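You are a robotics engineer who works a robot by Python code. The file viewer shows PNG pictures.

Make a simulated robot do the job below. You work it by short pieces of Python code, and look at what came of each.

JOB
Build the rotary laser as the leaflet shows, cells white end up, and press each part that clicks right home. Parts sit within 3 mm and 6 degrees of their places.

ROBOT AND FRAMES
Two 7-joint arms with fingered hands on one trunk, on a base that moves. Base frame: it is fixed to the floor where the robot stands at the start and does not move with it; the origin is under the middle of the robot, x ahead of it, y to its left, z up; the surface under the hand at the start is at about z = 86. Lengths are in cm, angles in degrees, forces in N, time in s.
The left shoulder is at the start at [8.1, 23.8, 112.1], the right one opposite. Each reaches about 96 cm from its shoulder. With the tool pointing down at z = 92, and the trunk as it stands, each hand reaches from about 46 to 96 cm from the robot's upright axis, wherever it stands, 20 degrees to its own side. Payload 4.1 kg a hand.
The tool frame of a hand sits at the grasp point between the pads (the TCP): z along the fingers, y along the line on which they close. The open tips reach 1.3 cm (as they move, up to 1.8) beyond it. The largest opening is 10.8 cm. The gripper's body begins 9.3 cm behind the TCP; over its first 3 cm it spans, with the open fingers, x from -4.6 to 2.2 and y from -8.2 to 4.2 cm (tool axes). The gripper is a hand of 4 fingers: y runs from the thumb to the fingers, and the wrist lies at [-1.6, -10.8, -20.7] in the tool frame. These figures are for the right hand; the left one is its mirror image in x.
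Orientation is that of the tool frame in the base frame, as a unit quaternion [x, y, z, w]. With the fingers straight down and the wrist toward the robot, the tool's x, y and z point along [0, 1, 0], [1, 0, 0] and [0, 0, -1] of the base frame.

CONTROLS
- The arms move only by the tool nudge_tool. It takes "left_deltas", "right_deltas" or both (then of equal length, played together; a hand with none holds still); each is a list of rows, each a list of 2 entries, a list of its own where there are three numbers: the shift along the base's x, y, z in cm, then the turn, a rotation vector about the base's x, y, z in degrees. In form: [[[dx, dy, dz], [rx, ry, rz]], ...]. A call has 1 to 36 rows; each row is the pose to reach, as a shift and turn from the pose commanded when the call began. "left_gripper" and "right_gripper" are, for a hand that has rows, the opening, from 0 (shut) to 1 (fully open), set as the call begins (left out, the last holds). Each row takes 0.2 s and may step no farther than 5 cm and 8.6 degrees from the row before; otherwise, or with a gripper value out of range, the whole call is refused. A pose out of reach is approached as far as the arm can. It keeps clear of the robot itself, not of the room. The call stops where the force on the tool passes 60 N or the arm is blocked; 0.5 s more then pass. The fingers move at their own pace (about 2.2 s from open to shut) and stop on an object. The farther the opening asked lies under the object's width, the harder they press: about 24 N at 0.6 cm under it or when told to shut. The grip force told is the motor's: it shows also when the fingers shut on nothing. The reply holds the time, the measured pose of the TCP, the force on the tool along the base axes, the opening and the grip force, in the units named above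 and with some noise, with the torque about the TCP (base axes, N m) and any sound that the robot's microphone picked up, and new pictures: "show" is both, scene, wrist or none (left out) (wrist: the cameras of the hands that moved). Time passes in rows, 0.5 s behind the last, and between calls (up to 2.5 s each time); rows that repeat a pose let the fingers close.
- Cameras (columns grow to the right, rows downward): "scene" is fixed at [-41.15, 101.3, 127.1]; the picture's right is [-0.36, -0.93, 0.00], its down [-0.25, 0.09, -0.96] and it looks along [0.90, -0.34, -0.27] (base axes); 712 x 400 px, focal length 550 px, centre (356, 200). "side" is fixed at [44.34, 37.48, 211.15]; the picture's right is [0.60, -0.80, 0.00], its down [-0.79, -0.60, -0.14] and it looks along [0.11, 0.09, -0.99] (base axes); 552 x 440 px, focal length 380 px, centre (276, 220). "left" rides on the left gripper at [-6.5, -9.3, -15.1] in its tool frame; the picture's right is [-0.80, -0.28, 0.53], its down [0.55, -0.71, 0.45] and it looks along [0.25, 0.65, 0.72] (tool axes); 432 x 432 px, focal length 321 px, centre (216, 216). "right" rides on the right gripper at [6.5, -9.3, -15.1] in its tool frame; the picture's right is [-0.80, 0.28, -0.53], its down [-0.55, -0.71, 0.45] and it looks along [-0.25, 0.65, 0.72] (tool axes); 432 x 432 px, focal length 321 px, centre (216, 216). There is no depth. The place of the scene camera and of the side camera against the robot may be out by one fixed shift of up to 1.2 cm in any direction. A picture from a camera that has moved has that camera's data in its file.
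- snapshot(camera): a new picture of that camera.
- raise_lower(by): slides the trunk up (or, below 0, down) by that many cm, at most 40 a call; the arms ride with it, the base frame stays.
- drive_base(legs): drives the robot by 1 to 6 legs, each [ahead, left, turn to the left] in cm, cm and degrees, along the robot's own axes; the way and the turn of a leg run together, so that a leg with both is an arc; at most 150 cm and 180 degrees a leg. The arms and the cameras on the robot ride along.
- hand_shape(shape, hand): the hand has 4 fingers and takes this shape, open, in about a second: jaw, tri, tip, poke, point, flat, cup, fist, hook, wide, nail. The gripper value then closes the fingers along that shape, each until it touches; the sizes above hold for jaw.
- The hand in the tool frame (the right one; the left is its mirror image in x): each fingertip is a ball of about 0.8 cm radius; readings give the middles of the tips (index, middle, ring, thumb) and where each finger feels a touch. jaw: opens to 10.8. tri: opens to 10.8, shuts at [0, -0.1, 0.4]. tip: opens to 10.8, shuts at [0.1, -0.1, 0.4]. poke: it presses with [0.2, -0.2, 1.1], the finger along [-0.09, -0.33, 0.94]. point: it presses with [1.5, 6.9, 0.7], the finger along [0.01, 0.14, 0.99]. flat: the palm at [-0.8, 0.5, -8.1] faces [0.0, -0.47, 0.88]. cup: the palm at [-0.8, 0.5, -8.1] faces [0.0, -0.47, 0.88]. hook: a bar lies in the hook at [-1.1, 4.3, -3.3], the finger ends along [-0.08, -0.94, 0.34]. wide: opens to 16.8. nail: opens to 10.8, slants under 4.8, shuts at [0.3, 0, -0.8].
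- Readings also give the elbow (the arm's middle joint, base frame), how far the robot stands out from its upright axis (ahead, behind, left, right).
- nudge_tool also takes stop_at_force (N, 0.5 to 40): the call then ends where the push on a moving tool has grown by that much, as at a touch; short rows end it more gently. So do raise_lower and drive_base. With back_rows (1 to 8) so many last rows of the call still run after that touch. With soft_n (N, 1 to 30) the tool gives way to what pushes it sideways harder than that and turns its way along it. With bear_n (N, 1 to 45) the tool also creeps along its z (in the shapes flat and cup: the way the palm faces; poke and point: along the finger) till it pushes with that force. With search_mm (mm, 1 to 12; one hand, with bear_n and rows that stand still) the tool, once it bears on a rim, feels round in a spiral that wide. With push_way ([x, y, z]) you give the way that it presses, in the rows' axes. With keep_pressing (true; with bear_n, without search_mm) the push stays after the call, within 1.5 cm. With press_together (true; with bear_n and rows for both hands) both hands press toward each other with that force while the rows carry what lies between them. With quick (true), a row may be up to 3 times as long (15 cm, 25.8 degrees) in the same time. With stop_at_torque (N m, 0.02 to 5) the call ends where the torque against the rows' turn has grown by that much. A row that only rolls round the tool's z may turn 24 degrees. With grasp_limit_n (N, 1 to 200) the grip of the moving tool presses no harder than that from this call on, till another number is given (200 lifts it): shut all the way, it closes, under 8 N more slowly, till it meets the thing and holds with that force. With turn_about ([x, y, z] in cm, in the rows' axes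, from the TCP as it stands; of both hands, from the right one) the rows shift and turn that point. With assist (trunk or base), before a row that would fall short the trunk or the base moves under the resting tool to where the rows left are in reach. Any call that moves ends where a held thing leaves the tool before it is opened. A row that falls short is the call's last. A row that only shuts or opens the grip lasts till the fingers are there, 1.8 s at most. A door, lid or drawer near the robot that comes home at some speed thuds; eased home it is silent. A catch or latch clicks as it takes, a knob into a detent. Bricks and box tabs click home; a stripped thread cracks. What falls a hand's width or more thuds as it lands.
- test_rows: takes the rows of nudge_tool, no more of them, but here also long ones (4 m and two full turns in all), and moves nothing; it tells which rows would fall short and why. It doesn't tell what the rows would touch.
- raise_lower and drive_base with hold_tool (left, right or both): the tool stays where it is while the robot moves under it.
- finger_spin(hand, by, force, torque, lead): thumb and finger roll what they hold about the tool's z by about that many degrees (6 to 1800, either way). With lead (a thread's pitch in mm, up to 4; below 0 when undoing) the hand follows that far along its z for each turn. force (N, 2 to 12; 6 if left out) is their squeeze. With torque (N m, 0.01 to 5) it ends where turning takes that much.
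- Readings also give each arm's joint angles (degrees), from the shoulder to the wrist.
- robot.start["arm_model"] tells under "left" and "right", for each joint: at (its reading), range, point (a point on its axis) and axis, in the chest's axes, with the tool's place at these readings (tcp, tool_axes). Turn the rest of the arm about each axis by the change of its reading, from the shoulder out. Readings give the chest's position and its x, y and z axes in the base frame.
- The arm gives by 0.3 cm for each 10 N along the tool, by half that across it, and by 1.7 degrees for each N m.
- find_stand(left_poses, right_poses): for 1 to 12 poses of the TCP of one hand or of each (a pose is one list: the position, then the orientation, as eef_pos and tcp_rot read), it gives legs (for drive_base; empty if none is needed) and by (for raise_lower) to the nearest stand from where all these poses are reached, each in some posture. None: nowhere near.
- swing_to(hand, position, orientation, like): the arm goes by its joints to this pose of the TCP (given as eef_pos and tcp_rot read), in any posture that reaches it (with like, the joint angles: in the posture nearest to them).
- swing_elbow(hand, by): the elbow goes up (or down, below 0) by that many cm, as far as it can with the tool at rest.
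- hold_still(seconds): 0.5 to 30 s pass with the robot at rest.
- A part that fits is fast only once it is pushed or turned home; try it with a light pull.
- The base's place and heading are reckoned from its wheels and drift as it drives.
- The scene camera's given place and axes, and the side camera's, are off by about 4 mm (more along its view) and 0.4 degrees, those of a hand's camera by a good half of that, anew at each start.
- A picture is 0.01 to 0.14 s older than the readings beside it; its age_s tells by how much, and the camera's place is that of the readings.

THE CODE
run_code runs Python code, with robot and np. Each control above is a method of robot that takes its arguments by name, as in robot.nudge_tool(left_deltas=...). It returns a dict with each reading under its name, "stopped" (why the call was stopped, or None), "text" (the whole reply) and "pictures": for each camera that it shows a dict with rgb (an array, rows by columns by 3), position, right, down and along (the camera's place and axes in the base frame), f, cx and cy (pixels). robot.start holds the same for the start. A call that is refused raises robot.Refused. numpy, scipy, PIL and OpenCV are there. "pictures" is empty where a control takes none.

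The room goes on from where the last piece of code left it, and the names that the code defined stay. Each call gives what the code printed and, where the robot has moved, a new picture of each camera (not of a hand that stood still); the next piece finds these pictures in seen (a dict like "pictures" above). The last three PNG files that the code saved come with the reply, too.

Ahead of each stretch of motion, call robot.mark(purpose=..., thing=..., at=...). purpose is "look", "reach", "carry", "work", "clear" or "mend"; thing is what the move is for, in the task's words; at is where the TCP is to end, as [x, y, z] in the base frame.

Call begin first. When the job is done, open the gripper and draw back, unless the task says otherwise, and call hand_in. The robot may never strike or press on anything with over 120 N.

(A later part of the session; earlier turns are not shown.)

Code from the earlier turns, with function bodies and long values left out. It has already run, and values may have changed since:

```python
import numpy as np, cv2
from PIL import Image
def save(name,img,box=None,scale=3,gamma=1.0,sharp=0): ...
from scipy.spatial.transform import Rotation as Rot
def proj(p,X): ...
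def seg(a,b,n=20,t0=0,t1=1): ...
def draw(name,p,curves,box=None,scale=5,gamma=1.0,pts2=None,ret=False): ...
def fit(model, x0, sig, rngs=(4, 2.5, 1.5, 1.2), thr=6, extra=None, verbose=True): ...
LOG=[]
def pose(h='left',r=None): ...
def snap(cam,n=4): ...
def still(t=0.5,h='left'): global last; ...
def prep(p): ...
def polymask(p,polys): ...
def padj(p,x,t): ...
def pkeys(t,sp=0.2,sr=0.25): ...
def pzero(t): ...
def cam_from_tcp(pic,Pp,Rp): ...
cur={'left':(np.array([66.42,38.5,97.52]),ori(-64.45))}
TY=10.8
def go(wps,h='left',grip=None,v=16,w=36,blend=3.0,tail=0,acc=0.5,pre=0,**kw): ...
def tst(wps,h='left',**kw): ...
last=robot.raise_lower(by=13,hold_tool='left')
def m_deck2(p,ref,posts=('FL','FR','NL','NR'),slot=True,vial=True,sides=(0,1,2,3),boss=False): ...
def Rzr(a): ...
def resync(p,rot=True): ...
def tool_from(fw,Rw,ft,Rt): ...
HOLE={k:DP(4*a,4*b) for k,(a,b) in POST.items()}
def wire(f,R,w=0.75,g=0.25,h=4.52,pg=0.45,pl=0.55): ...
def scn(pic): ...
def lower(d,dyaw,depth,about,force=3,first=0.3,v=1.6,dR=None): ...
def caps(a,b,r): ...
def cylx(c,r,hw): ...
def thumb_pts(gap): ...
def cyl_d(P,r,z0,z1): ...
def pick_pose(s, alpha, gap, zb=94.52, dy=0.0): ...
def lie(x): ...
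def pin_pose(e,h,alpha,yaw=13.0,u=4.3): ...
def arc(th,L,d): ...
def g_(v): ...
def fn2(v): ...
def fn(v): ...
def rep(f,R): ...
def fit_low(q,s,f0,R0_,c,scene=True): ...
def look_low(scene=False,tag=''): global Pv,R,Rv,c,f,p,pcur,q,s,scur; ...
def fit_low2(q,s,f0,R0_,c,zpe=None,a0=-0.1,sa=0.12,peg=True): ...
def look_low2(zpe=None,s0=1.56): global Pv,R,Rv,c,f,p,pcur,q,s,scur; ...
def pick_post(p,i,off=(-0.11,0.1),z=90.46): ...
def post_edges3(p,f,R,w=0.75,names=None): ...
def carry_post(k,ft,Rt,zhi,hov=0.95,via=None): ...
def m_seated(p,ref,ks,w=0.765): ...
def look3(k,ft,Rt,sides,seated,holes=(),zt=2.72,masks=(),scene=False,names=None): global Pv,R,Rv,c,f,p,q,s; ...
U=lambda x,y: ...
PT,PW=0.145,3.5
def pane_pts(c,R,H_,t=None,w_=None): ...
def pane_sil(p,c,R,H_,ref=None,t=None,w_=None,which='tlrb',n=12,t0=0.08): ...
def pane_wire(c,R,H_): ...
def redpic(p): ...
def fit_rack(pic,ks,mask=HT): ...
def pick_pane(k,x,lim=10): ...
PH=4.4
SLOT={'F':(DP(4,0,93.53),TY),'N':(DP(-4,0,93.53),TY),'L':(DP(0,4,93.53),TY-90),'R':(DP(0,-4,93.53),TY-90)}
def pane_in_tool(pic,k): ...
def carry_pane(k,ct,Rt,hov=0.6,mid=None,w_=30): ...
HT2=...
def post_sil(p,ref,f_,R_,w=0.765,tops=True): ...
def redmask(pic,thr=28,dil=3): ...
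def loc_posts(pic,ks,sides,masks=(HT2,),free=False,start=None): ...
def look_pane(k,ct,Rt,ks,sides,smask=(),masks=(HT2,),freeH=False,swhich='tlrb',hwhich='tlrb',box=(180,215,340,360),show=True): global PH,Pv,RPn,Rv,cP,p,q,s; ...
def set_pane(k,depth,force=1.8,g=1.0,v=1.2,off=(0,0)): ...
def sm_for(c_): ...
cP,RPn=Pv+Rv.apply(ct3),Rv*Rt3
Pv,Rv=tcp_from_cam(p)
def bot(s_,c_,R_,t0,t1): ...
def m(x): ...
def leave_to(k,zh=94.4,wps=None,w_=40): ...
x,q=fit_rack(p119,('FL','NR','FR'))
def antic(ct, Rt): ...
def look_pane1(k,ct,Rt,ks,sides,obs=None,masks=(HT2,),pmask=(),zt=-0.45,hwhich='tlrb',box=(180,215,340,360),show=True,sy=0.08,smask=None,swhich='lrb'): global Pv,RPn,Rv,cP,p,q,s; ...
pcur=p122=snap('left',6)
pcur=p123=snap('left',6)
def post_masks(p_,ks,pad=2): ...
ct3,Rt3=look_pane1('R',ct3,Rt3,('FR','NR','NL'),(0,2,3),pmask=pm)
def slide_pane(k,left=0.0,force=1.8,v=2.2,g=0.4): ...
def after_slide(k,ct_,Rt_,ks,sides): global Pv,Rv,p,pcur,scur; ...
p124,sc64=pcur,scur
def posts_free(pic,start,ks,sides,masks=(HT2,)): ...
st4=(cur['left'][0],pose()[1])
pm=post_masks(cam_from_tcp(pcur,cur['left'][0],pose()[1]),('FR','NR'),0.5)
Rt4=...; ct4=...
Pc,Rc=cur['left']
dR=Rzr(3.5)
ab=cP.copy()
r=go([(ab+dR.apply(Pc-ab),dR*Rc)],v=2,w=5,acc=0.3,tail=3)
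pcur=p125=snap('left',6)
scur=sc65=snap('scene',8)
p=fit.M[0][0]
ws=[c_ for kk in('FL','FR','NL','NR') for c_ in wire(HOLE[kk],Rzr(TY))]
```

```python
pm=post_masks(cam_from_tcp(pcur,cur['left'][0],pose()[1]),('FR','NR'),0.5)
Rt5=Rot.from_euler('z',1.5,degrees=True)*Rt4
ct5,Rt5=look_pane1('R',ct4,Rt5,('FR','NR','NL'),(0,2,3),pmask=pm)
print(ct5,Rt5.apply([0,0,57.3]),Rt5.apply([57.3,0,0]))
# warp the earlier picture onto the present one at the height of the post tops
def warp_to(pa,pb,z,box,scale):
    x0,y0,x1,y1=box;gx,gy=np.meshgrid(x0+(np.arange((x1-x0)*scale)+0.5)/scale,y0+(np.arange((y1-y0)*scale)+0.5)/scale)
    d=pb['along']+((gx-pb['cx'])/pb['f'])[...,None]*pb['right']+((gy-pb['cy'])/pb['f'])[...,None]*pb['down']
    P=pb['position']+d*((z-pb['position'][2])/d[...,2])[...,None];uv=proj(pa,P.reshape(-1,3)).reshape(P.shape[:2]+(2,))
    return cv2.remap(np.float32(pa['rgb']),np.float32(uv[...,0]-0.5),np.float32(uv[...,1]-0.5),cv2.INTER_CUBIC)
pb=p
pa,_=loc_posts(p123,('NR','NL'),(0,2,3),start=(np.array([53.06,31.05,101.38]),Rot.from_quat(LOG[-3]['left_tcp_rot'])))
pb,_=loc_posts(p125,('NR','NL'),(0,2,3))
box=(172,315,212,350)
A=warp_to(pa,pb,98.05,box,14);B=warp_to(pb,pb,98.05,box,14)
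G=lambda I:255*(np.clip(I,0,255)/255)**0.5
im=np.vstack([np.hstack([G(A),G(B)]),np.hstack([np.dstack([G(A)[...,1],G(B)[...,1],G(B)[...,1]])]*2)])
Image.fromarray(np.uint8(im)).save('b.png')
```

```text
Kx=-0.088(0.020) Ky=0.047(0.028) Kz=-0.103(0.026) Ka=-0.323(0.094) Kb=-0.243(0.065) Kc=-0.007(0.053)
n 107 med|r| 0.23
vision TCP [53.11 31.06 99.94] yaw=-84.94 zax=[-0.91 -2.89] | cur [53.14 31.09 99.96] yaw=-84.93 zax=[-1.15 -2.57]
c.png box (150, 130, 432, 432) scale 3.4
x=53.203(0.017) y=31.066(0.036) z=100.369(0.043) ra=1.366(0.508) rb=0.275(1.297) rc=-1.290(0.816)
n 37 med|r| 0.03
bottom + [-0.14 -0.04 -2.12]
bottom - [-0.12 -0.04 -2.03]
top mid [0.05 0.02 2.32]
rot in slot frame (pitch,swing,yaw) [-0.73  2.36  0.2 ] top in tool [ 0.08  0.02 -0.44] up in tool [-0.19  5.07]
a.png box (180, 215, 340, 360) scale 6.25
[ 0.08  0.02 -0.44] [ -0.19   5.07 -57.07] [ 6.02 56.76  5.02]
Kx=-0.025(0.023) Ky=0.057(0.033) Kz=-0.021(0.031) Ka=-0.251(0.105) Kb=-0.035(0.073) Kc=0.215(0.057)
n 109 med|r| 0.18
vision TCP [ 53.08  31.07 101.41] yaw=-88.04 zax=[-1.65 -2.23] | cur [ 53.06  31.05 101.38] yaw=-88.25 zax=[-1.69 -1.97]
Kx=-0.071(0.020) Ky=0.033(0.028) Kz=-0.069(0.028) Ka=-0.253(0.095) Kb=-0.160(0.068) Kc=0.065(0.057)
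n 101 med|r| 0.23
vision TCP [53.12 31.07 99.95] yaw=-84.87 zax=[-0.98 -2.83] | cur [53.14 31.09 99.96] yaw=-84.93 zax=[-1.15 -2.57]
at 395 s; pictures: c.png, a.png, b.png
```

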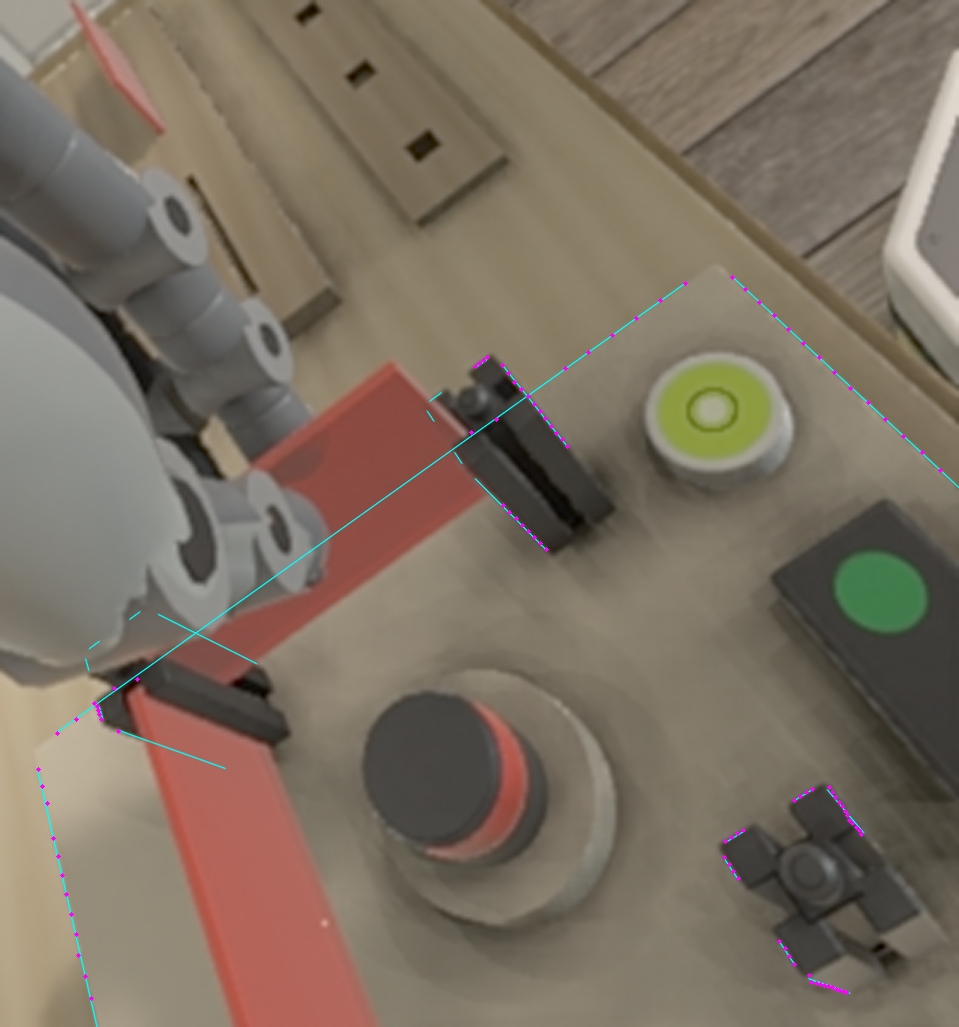

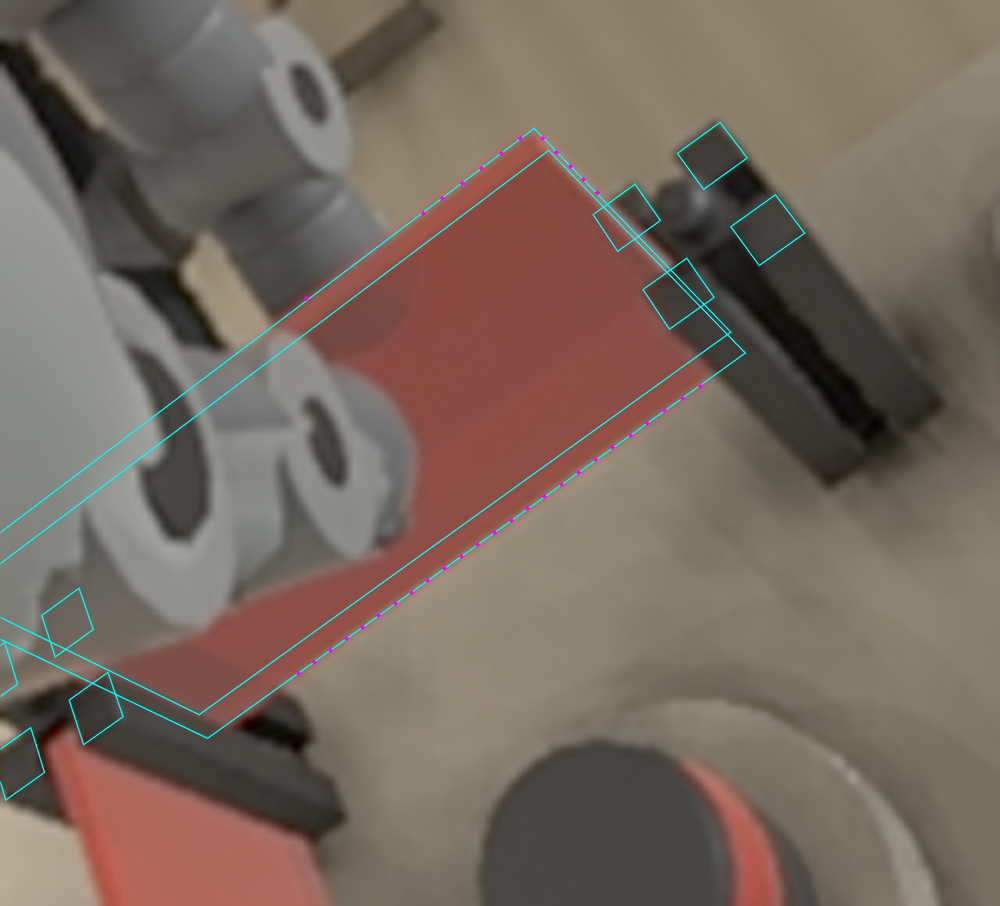

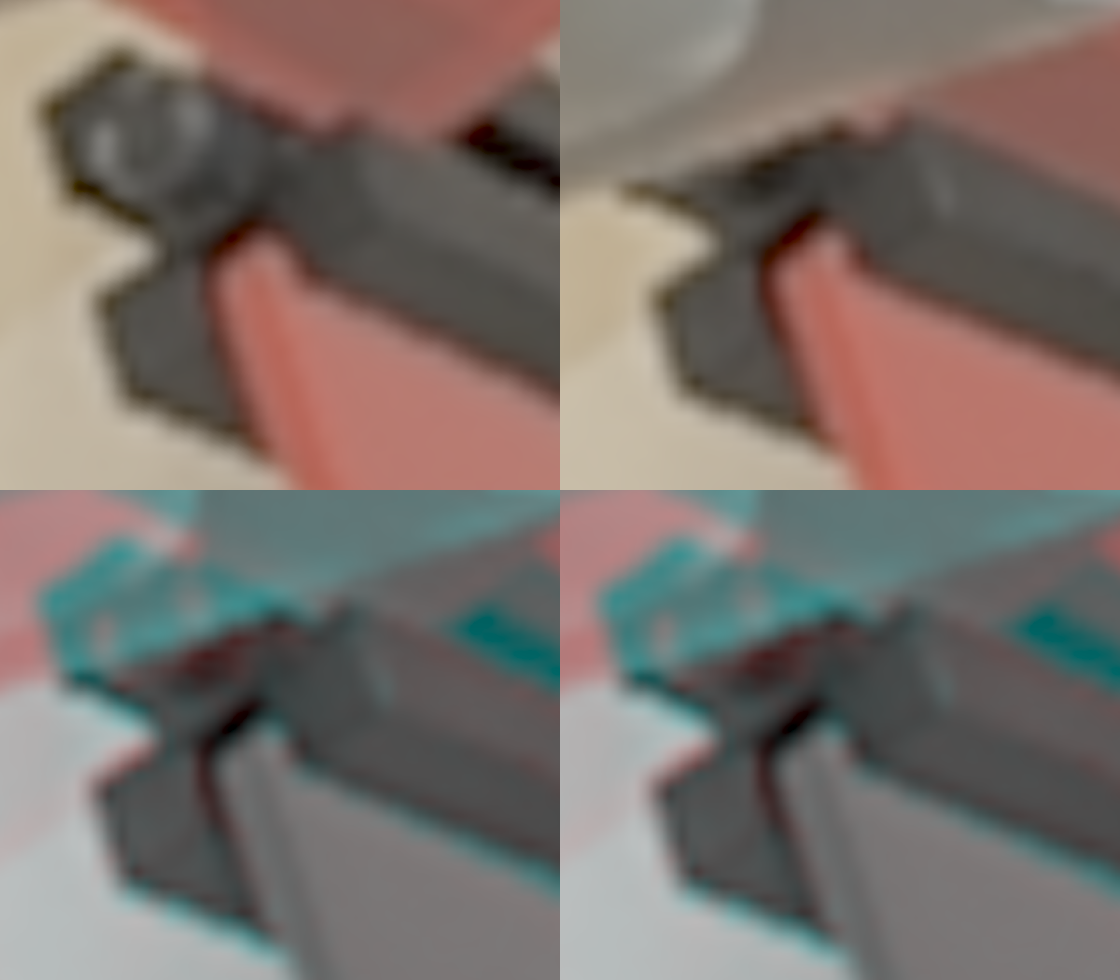

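```python
p=pb;resync(p,rot=False)
Pc,Rc=cur['left'];V=Rzr(TY).apply([0,1,0]);dR=Rzr(-1.0)
robot.mark(purpose="mend",thing="red pane",at=[float(Pc[0]),float(Pc[1]),float(Pc[2]+2.9)])
r=go([(Pc+V*0.07+[0,0,0.15],dR*Rc),(Pc+V*0.09+[0,0,2.9],None)],v=1.8,w=5,blend=0.1,acc=0.5,stop_at_force=2.0);print(r.get('heard'),r.get('left_touch'))
if not r['stopped'] and not r.get('heard'):
    Rt_=Rot.from_rotvec(0.5*(Rt5*Rt4.inv()).as_rotvec())*Rt4
    S,yw=SLOT['L'];Ph,Rh=tool_from(S+[0,0,4.52+0.5+PH],Rzr(yw),ct5,Rt_);Pc=cur['left'][0]
    wp=[(Pc+[0,0,0.3]+V*0.6,None),(Ph+[0,0,0.6]-V*0.3,Rh),(Ph,None)];tst(wp)
    robot.mark(purpose="carry",thing="red pane",at=[float(Ph[0]),float(Ph[1]),float(Ph[2]-1.5)])
    r=go(wp,v=7,blend=0.4,acc=0.5,tail=1);print(r.get('heard'),r.get('left_touch'))
    pcur=p126=snap('left',6);scur=sc66=snap('scene',8)
    ct2,Rt2=look_pane1('L',ct5,Rt_,('FR','NR','NL','FL'),(1,2,3))
    save('b.png',sc66['rgb'],box=(440,140,540,225),scale=11,gamma=0.7)
```

```text
t=397.9 stop=None pos=[ 53.24  31.03 102.86] yaw=-85.95 z_axis=[-1.16 -2.79] F=[-0.8, 0.2, 0.1] T=[0.0, -0.02, -0.01] gap=0.02 grip=10.1
   | left_touch: [[-1.08, 0.2, 0.42], [1.01, -0.09, 0.36], -, [0.03, -0.19, 0.44]]
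   | left joints allow a turn about the tool's z of: [150.0, -120.0]
None [[-1.08, 0.2, 0.42], [1.01, -0.09, 0.36], None, [0.03, -0.19, 0.44]]
5 every row is in reach
t=400.4 stop=None pos=[ 51.8   38.77 102.49] yaw=-86.55 z_axis=[-0.1  -4.24] F=[0.4, 0.8, -0.9] T=[-0.04, -0.04, -0.01] gap=0.02 grip=9.5
   | left_touch: [[-1.07, 0.2, 0.4], [0.92, -0.1, 0.29], -, [0.01, -0.34, 0.47]]
   | left joints allow a turn about the tool's z of: [140.0, -140.0]
None [[-1.07, 0.2, 0.4], [0.92, -0.1, 0.29], None, [0.01, -0.34, 0.47]]
Kx=-0.019(0.037) Ky=-0.003(0.034) Kz=-0.074(0.027) Ka=-0.116(0.089) Kb=-0.231(0.085) Kc=0.026(0.040)
n 165 med|r| 0.11
vision TCP [ 51.64  38.93 102.49] yaw=-86.54 zax=[ 0.13 -4.36] | cur [ 51.59  38.95 102.51] yaw=-86.55 zax=[-0.1  -4.24]
c.png box (150, 130, 432, 432) scale 3.4
x=51.668(0.011) y=39.004(0.026) z=102.930(0.032) ra=-0.619(0.215) rb=-1.541(0.227) rc=0.853(0.199)
n 62 med|r| 0.07
bottom + [-0.02  0.11  0.57]
bottom - [0.09 0.11 0.39]
top mid [-0.03 -0.01  4.88]
rot in slot frame (pitch,swing,yaw) [ 1.46 -0.89  0.92] top in tool [ 0.04 -0.04 -0.45] up in tool [-1.7   3.68]
a.png box (180, 215, 340, 360) scale 6.25
at 400 s; pictures: scene, left, side, c.png, a.png, b.png
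```

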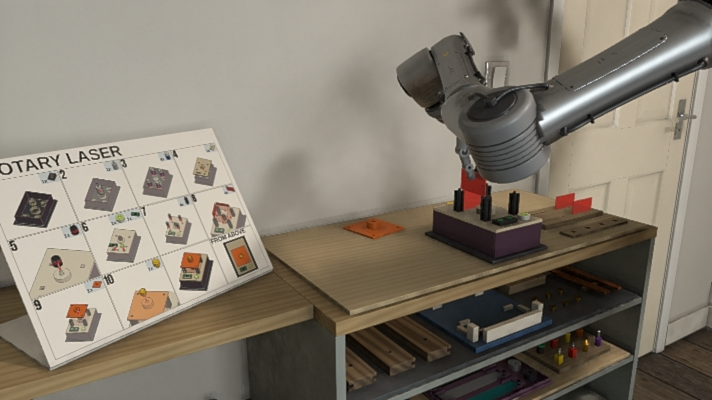

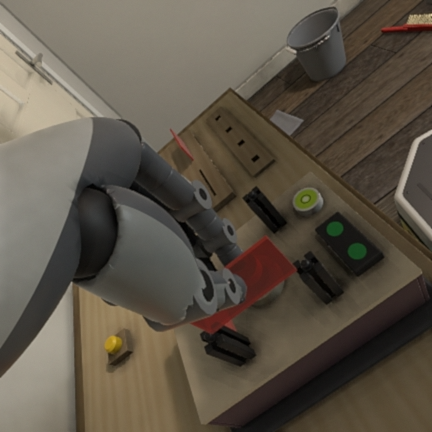

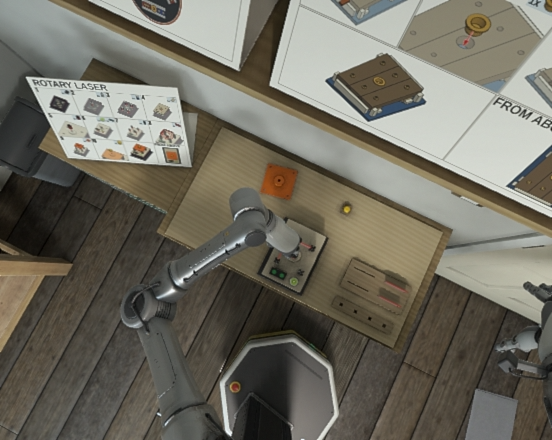

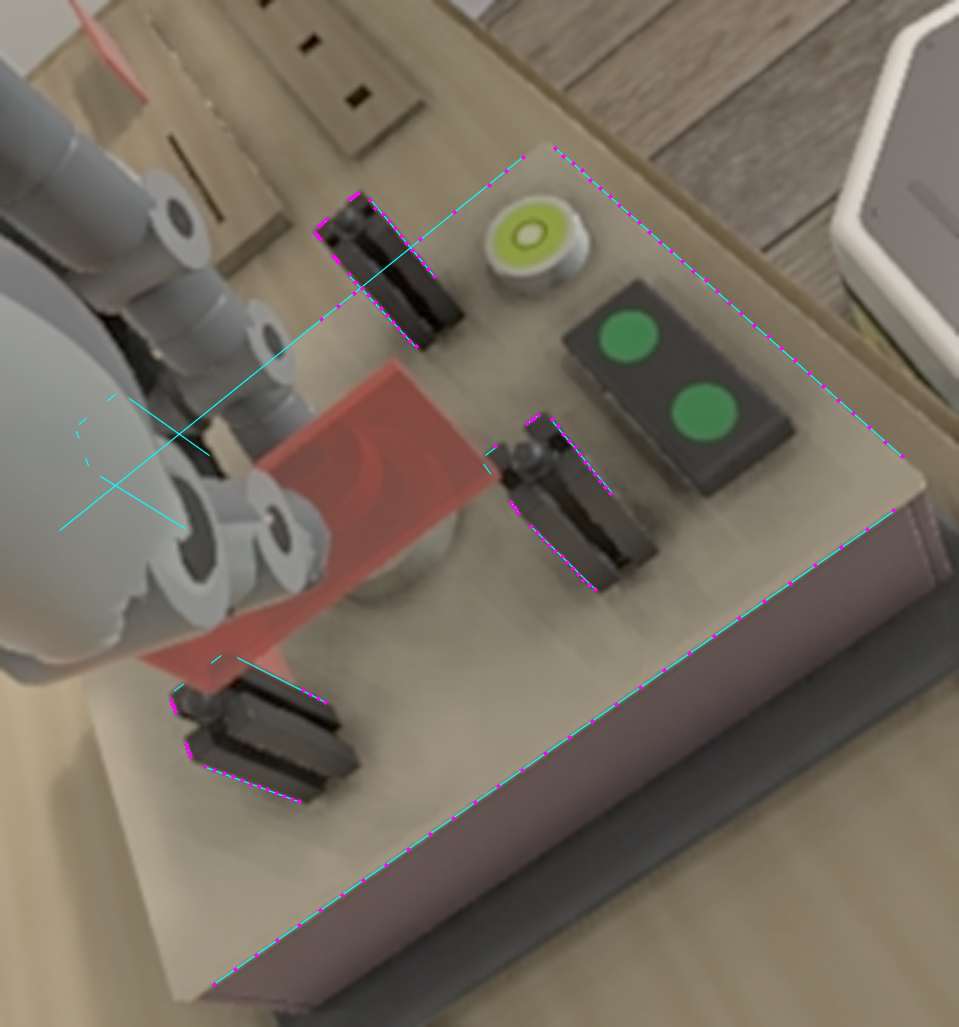

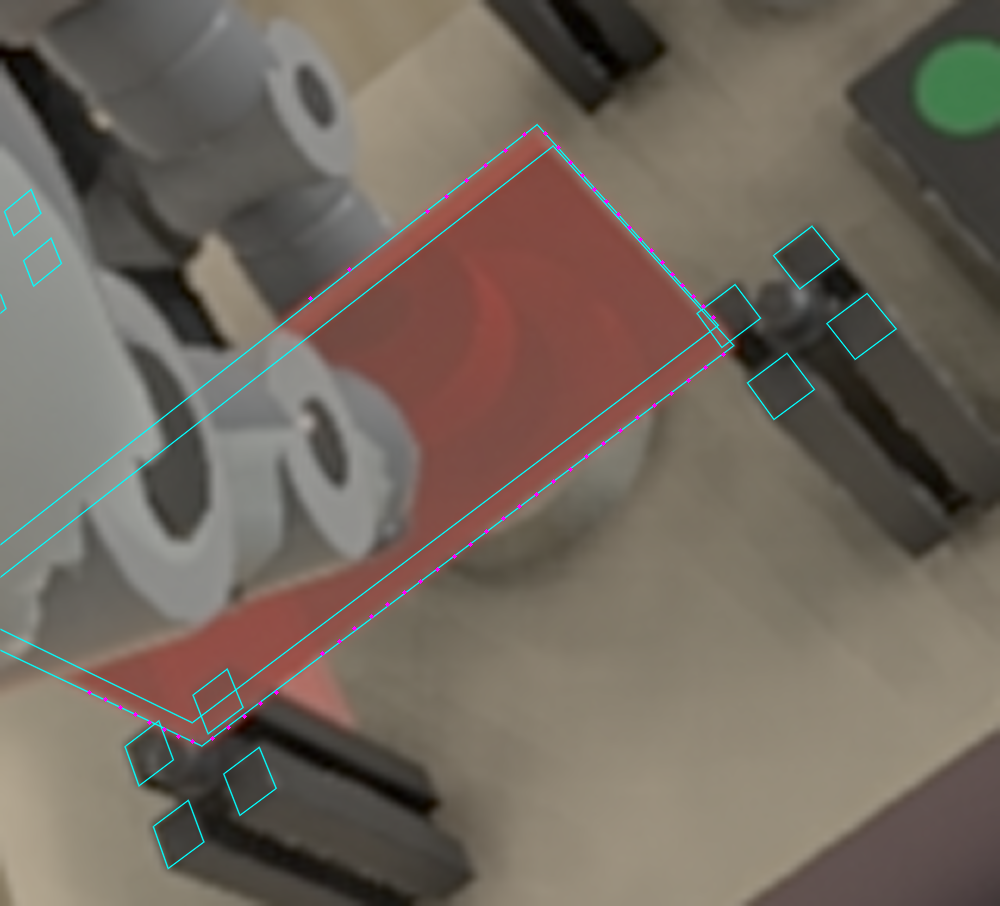

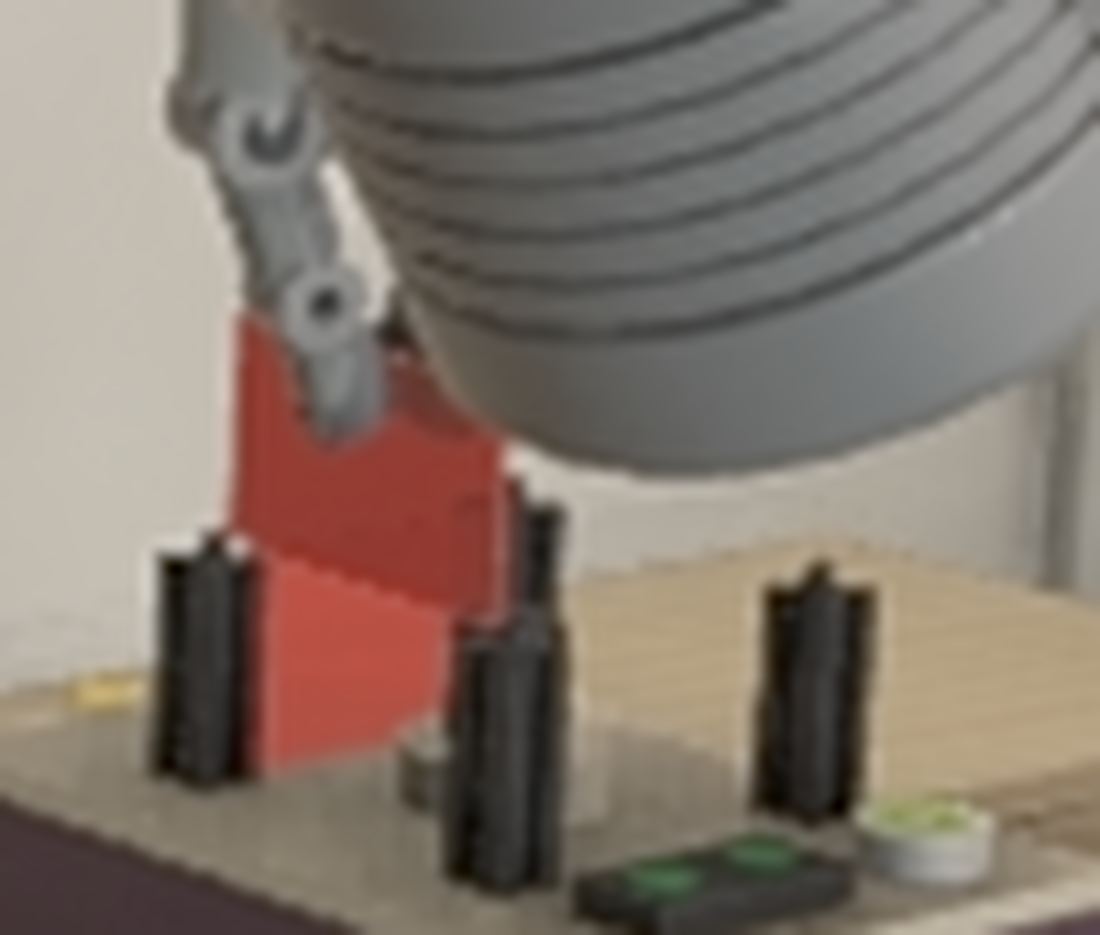

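```python
s=redpic(scn(scur));sl=scn(scur);sl.pop('mask',None)
c0,R0_=cP.copy(),RPn
RR=lambda x:Rot.from_rotvec(np.radians([x['ra'],x['rb'],x['rc']]))*R0_;CC=lambda x:np.array([x['x'],x['y'],x['z']])
def m(x):
    F=pane_pts(CC(x)+x['su']*s['right']+x['sv']*s['down'],RR(x),PH,w_=PW-x['sb']);F2=pane_pts(CC(x)+x['su']*s['right']+x['sv']*s['down'],RR(x),PH)
    cl=R0_.inv().apply(s['position']-c0);sa=np.sign(cl[0])
    return pane_sil(q,CC(x),RR(x),PH,ref=(c0,R0_),n=16,t0=0.04)+[(s,seg(F(sa,1,0),F(sa,1,1),12,0.1,0.85)),(sl,seg(F2(sa,1,1),F2(sa,-1,1),12,0.25,0.7))]
x=fit(m,dict(x=c0[0],y=c0[1],z=c0[2],ra=0,rb=0,rc=0,su=-0.015,sv=-0.015,sb=0.085),dict(x=0.2,y=0.2,z=0.2,ra=4,rb=4,rc=4,su=0.02,sv=0.03,sb=0.025),rngs=(2,1.5,1.2),thr=5)
def rep_pane(k,c_,R_):
    S,yw=SLOT[k];Rs=Rzr(yw);F=pane_pts(c_,R_,PH)
    for nm,b,z in(('bottom +',1,1),('bottom -',-1,1),('top mid',0,0)): print(nm,np.round(Rs.inv().apply(F(0,b,z)-S)-[0,b*PW,4.52],3))
    print('rot (pitch,swing,yaw)',np.round(np.degrees((Rs.inv()*R_).as_rotvec()),2),'top in tool',Rv.inv().apply(c_-Pv))
rep_pane('L',CC(x),RR(x));print([np.round(np.mean(r_),2) for r_ in fit.rr if len(r_)])
ws=[c_ for kk in('FL','FR','NL','NR') for c_ in wire(HOLE[kk],Rzr(TY))[1::3][:4]]
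draw('b.png',s,pane_wire(CC(x),RR(x),PH)+ws,box=(450,162,500,207),scale=20,gamma=0.7,pts2=np.vstack([e_[0][e_[2]] for m_,e_ in zip(fit.M,fit.E) if m_[0] is not q]))
```

```text
x=51.669(0.011) y=39.003(0.027) z=102.928(0.034) ra=-0.009(0.214) rb=0.023(0.229) rc=-0.038(0.208) su=0.001(0.018) sv=-0.011(0.025) sb=0.104(0.023)
n 86 med|r| 0.07
bottom + [-0.02  0.1   0.57]
bottom - [0.09 0.11 0.39]
top mid [-0.03 -0.    4.88]
rot (pitch,swing,yaw) [ 1.44 -0.89  0.88] top in tool [ 0.04 -0.04 -0.45]
[np.float64(-0.04), np.float64(0.11), np.float64(-0.02), np.float64(0.01), np.float64(-0.22), np.float64(0.01)]
b.png box (450, 162, 500, 207) scale 20
at 400 s; pictures: b.png
```

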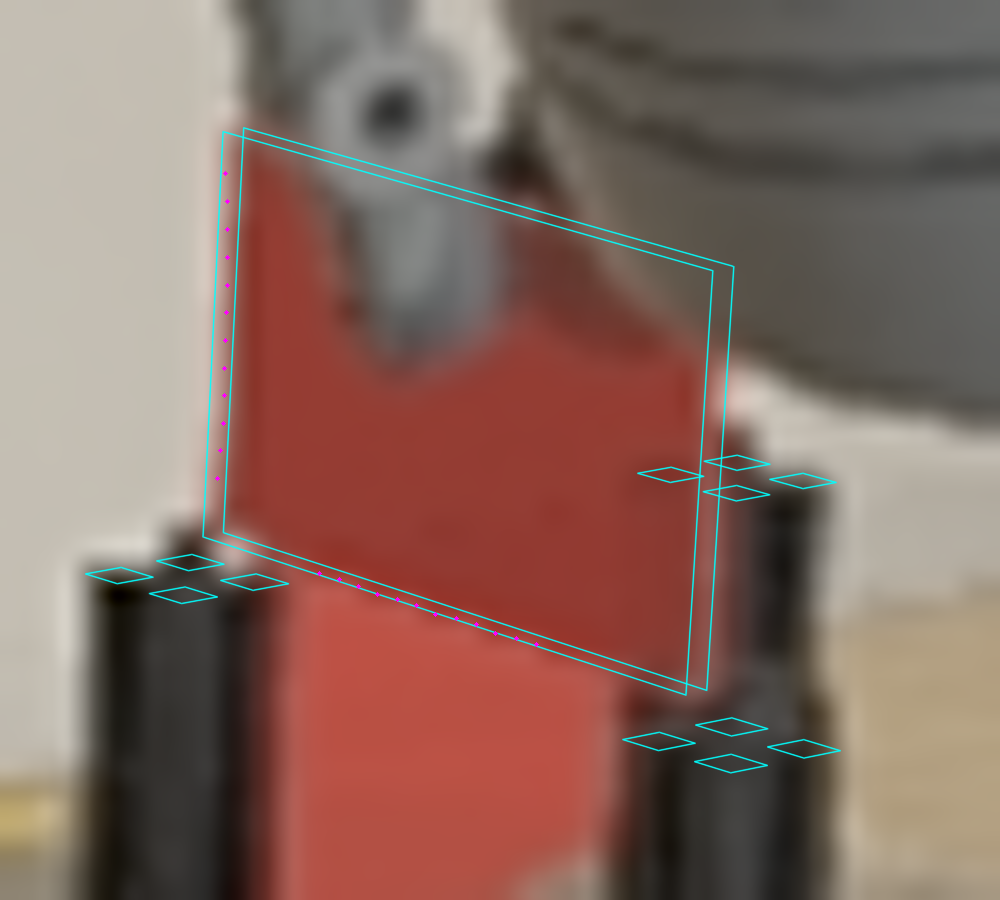

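```python
cP,RPn=CC(x),RR(x)
r=set_pane('L',1.0,force=1.5,g=0.9,v=1.0,off=(-0.015,0.0));print(r.get('left_touch'))
pcur=p127=snap('left',6);scur=sc67=snap('scene',4)
pm=post_masks(cam_from_tcp(pcur,cur['left'][0],pose()[1]),('FL','NL'),0.5)
ct3,Rt3=look_pane1('L',ct2,Rt2,('NR','NL','FL'),(1,2,3),pmask=pm)
```

```text
t=401.8 stop=stopped in row 4 (left hand): the force on the tool changed by as much as was asked; the commanded pose now lies on the row's line, as far along as the tool got pos=[ 51.7   38.77 102.17] yaw=-87.42 z_axis=[-1.52 -3.7 ] F=[0.0, -0.4, 0.8] T=[-0.01, 0.02, -0.03] gap=0.02 grip=10.0
   | left_touch: [[-0.96, 0.1, 0.29], [0.82, -0.14, 0.34], -, [-0.02, -0.28, 0.48]]
   | left joints allow a turn about the tool's z of: [140.0, -140.0]
   | stopped in row 4 (left hand): the force on the tool changed by as much as was asked; the commanded pose now lies on the row's line, as far along as the tool got
went down 0.32 None
[[-0.96, 0.1, 0.29], [0.82, -0.14, 0.34], None, [-0.02, -0.28, 0.48]]
Kx=-0.062(0.034) Ky=0.102(0.034) Kz=-0.108(0.027) Ka=-0.282(0.090) Kb=-0.178(0.078) Kc=0.140(0.038)
n 179 med|r| 0.1
vision TCP [ 51.63  38.97 102.13] yaw=-87.29 zax=[-1.34 -3.98] | cur [ 51.62  38.92 102.17] yaw=-87.42 zax=[-1.52 -3.7 ]
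c.png box (150, 130, 432, 432) scale 3.4
x=51.661(0.012) y=39.042(0.031) z=102.573(0.037) ra=-0.097(0.242) rb=-0.146(0.345) rc=-0.547(0.261)
n 52 med|r| 0.07
bottom + [-0.01  0.02  0.14]
bottom - [-0.07  0.02  0.11]
top mid [-0.07 -0.    4.52]
rot in slot frame (pitch,swing,yaw) [ 0.27 -0.39 -0.49] top in tool [ 0.03 -0.04 -0.45] up in tool [-1.84  3.57]
a.png box (180, 215, 340, 360) scale 6.25
at 402 s; pictures: scene, left, side, c.png, a.png
```

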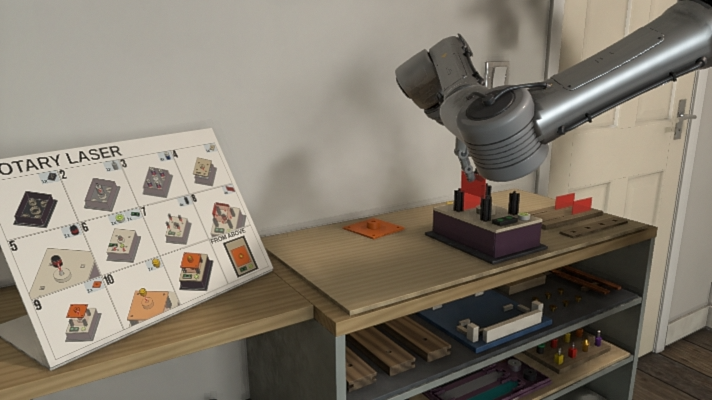

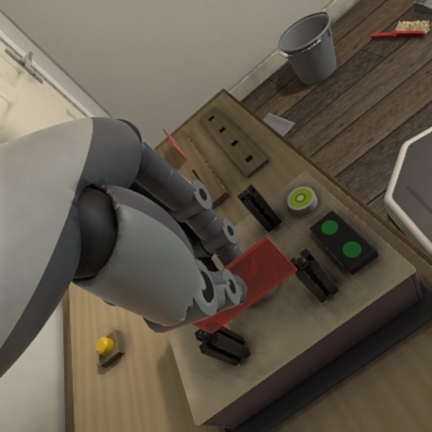

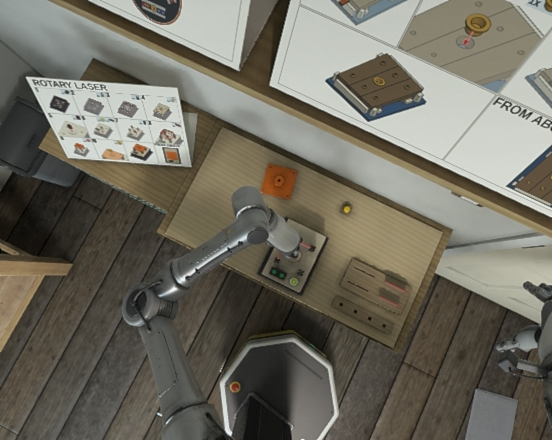

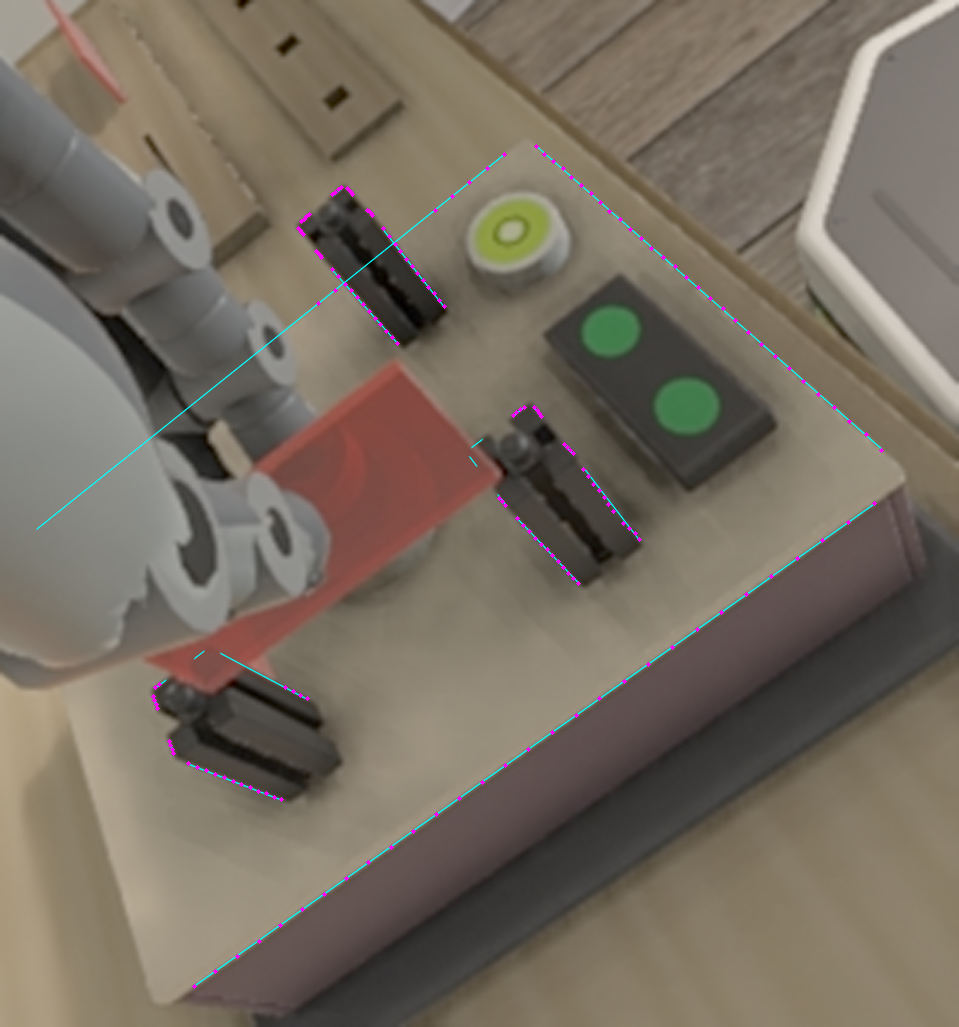

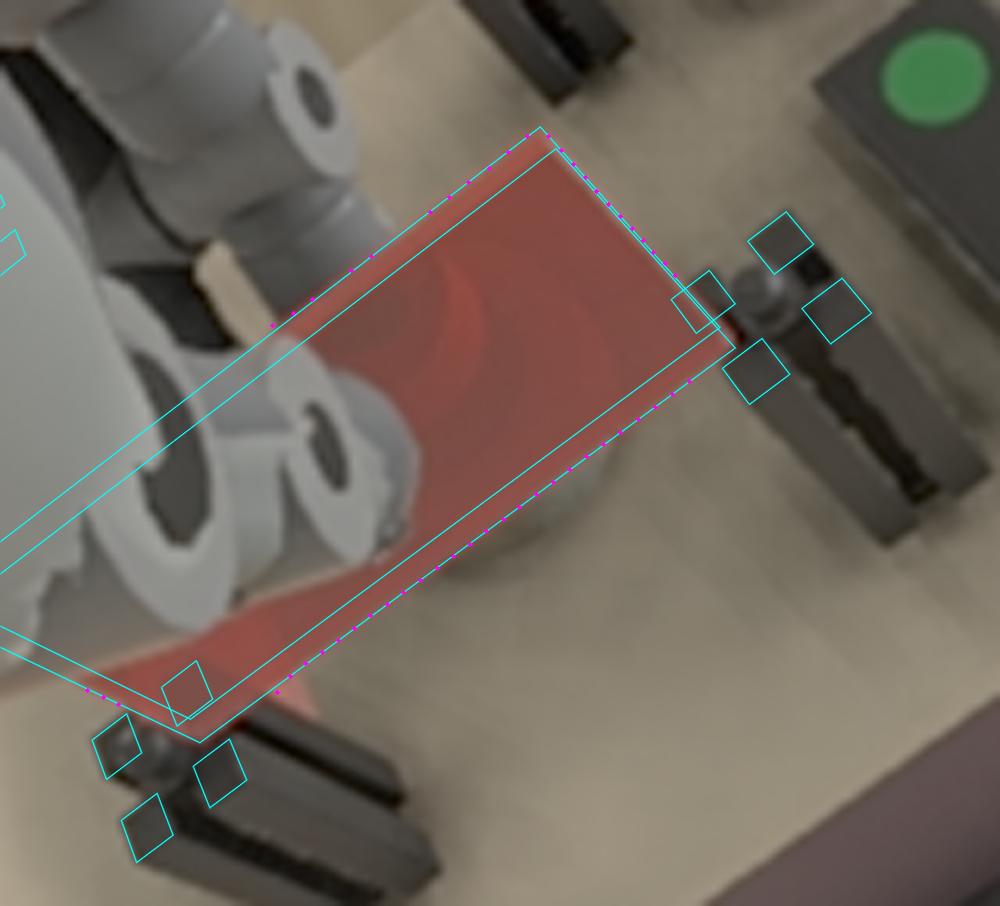

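```python
r=still(1.0)
scur=sc67=snap('scene',12)
def fitL():
    global s
    s=redpic(scn(scur));sl=scn(scur);sl.pop('mask',None)
    c0,R0_=cP.copy(),RPn
    RR=lambda x:Rot.from_rotvec(np.radians([x['ra'],x['rb'],x['rc']]))*R0_;CC=lambda x:np.array([x['x'],x['y'],x['z']])
    def m(x):
        F=pane_pts(CC(x)+x['su']*s['right']+x['sv']*s['down'],RR(x),PH,w_=PW-x['sb']);F2=pane_pts(CC(x)+x['su']*s['right']+x['sv']*s['down'],RR(x),PH)
        cl=R0_.inv().apply(s['position']-c0);sa=np.sign(cl[0])
        return pane_sil(q,CC(x),RR(x),PH,ref=(c0,R0_),n=16,t0=0.04)+[(s,seg(F(sa,1,0),F(sa,1,1),12,0.1,0.7)),(sl,seg(F2(sa,1,1),F2(sa,-1,1),12,0.25,0.7))]
    x=fit(m,dict(x=c0[0],y=c0[1],z=c0[2],ra=0,rb=0,rc=0,su=-0.015,sv=-0.015,sb=0.085),dict(x=0.2,y=0.2,z=0.2,ra=4,rb=4,rc=4,su=0.02,sv=0.03,sb=0.025),rngs=(2,1.5,1.2),thr=5)
    rep_pane('L',CC(x),RR(x))
    draw('b.png',s,pane_wire(CC(x),RR(x),PH)+ws,box=(450,162,500,207),scale=20,gamma=0.7,pts2=np.vstack([e_[0][e_[2]] for m_,e_ in zip(fit.M,fit.E) if m_[0] is not q]))
fitL()
save('a.png',np.hstack([p127['rgb'][245:295,275:325],p127['rgb'][310:360,187:237]]),scale=11,gamma=0.45)
```

```text
t=402.8 stop=None pos=[ 51.66  38.77 102.2 ] yaw=-87.43 z_axis=[-1.41 -3.7 ] F=[0.3, 0.0, 0.0] T=[0.02, 0.01, 0.01] gap=0.02 grip=9.6
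   | left_mean force: [-0.16, 0.26, -0.15]
   | left_touch: [[-1.0, 0.22, 0.42], [0.76, -0.12, 0.29], -, [0.0, -0.27, 0.25]]
x=51.663(0.012) y=39.051(0.032) z=102.583(0.039) ra=-0.079(0.236) rb=0.194(0.345) rc=-0.176(0.271) su=-0.001(0.018) sv=-0.015(0.026) sb=0.100(0.023)
n 75 med|r| 0.09
bottom + [-0.01  0.    0.14]
bottom - [-0.09  0.    0.13]
top mid [-0.08 -0.    4.53]
rot (pitch,swing,yaw) [ 0.06 -0.43 -0.66] top in tool [ 0.03 -0.05 -0.46]
b.png box (450, 162, 500, 207) scale 20
at 403 s; pictures: scene, side, b.png, a.png
```

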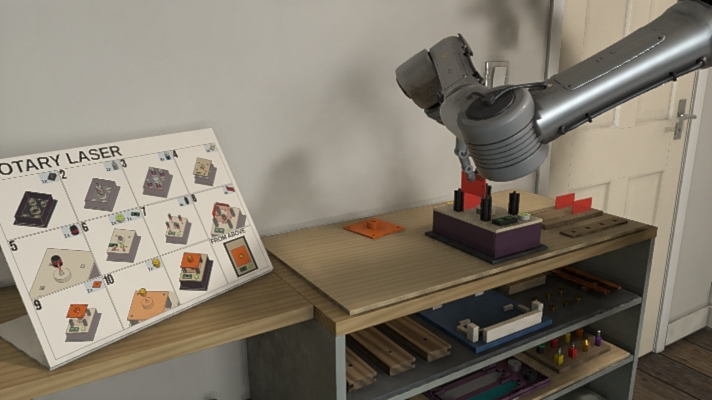

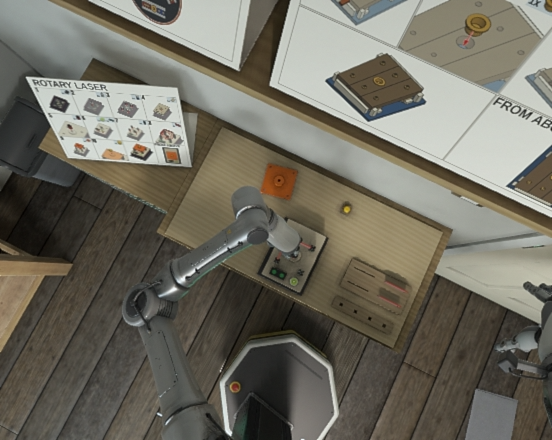

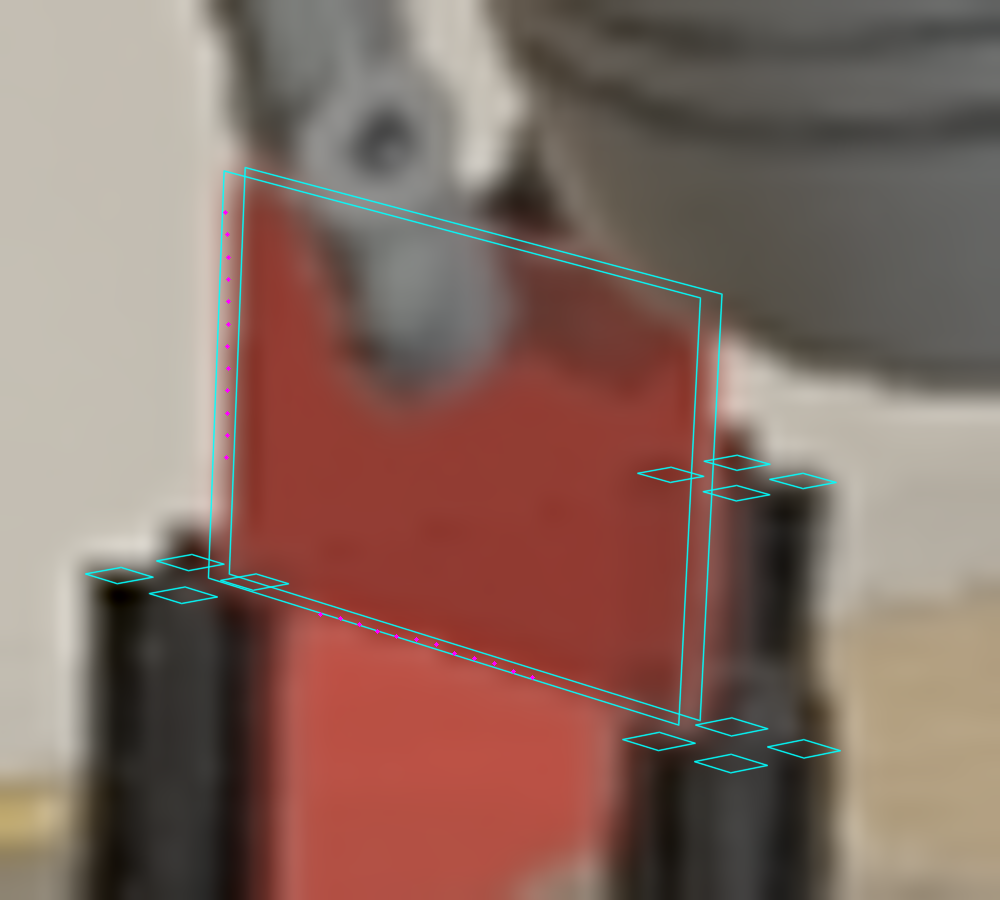

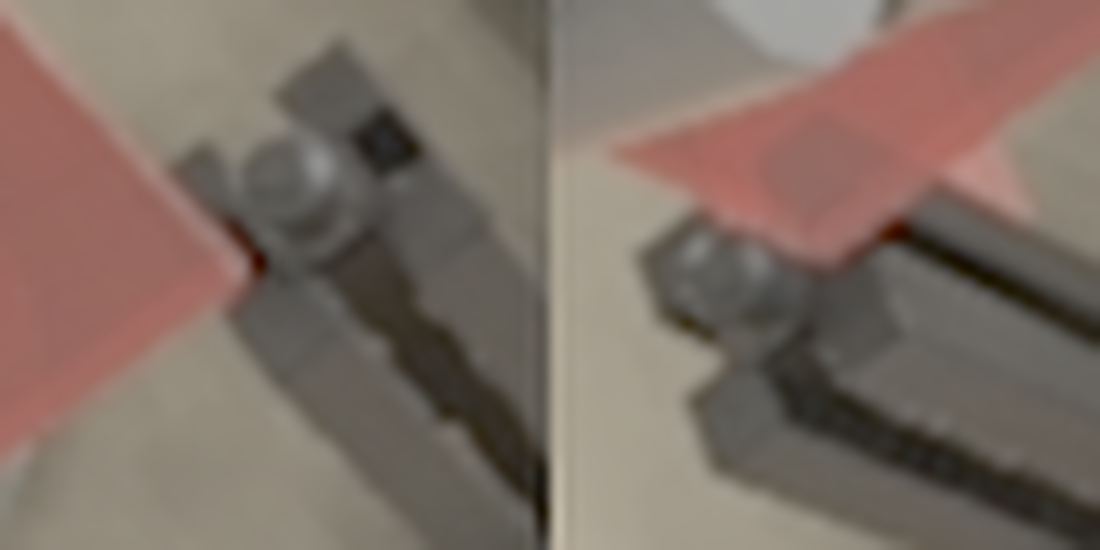

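```python
resync(p,rot=False)
b=pane_pts(cP,RPn,PH)(0,0,1);d=Rzr(SLOT['L'][1]).apply([0.02,0,0])
r=lower(d[:2],0.4,1.15,b,force=2.0,first=0.05,v=1.2);print(r.get('left_touch'))
pcur=p128=snap('left',6);scur=sc68=snap('scene',8)
pm=post_masks(cam_from_tcp(pcur,cur['left'][0],pose()[1]),('FL','NL'),0.5)
ct3,Rt3=look_pane1('L',ct3,Rt3,('NR','NL','FL'),(1,2,3),pmask=pm)
save('b.png',np.hstack([p128['rgb'][238:288,270:320],p128['rgb'][305:355,180:230]]),scale=11,gamma=0.45)
```

```text
t=404.6 stop=None pos=[ 51.64  38.77 101.15] yaw=-86.73 z_axis=[-1.49 -3.94] F=[-0.3, 0.0, 0.1] T=[0.03, 0.02, 0.05] gap=0.02 grip=10.2
   | left_touch: [[-0.89, 0.14, 0.44], [0.81, -0.13, 0.28], -, [0.09, -0.31, 0.46]]
   | left joints allow a turn about the tool's z of: [140.0, -140.0]
went down 1.05 None
[[-0.89, 0.14, 0.44], [0.81, -0.13, 0.28], None, [0.09, -0.31, 0.46]]
Kx=-0.096(0.032) Ky=0.005(0.029) Kz=0.035(0.025) Ka=-0.098(0.082) Kb=-0.189(0.078) Kc=-0.025(0.039)
n 178 med|r| 0.13
vision TCP [ 51.58  38.92 101.05] yaw=-86.77 zax=[-1.31 -4.03] | cur [ 51.63  38.95 100.98] yaw=-86.73 zax=[-1.49 -3.94]
c.png box (150, 130, 432, 432) scale 3.4
x=51.610(0.017) y=38.971(0.036) z=101.481(0.043) ra=0.654(0.317) rb=0.494(0.696) rc=0.181(0.484)
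n 42 med|r| 0.05
bottom + [-0.05 -0.07 -0.97]
bottom - [-0.02 -0.07 -0.96]
top mid [-0.01 -0.07  3.43]
rot in slot frame (pitch,swing,yaw) [-0.11  0.31  0.22] top in tool [ 0.03 -0.01 -0.43] up in tool [-1.38  4.25]
a.png box (180, 215, 340, 360) scale 6.25
at 405 s; pictures: scene, left, side, c.png, a.png, b.png
```

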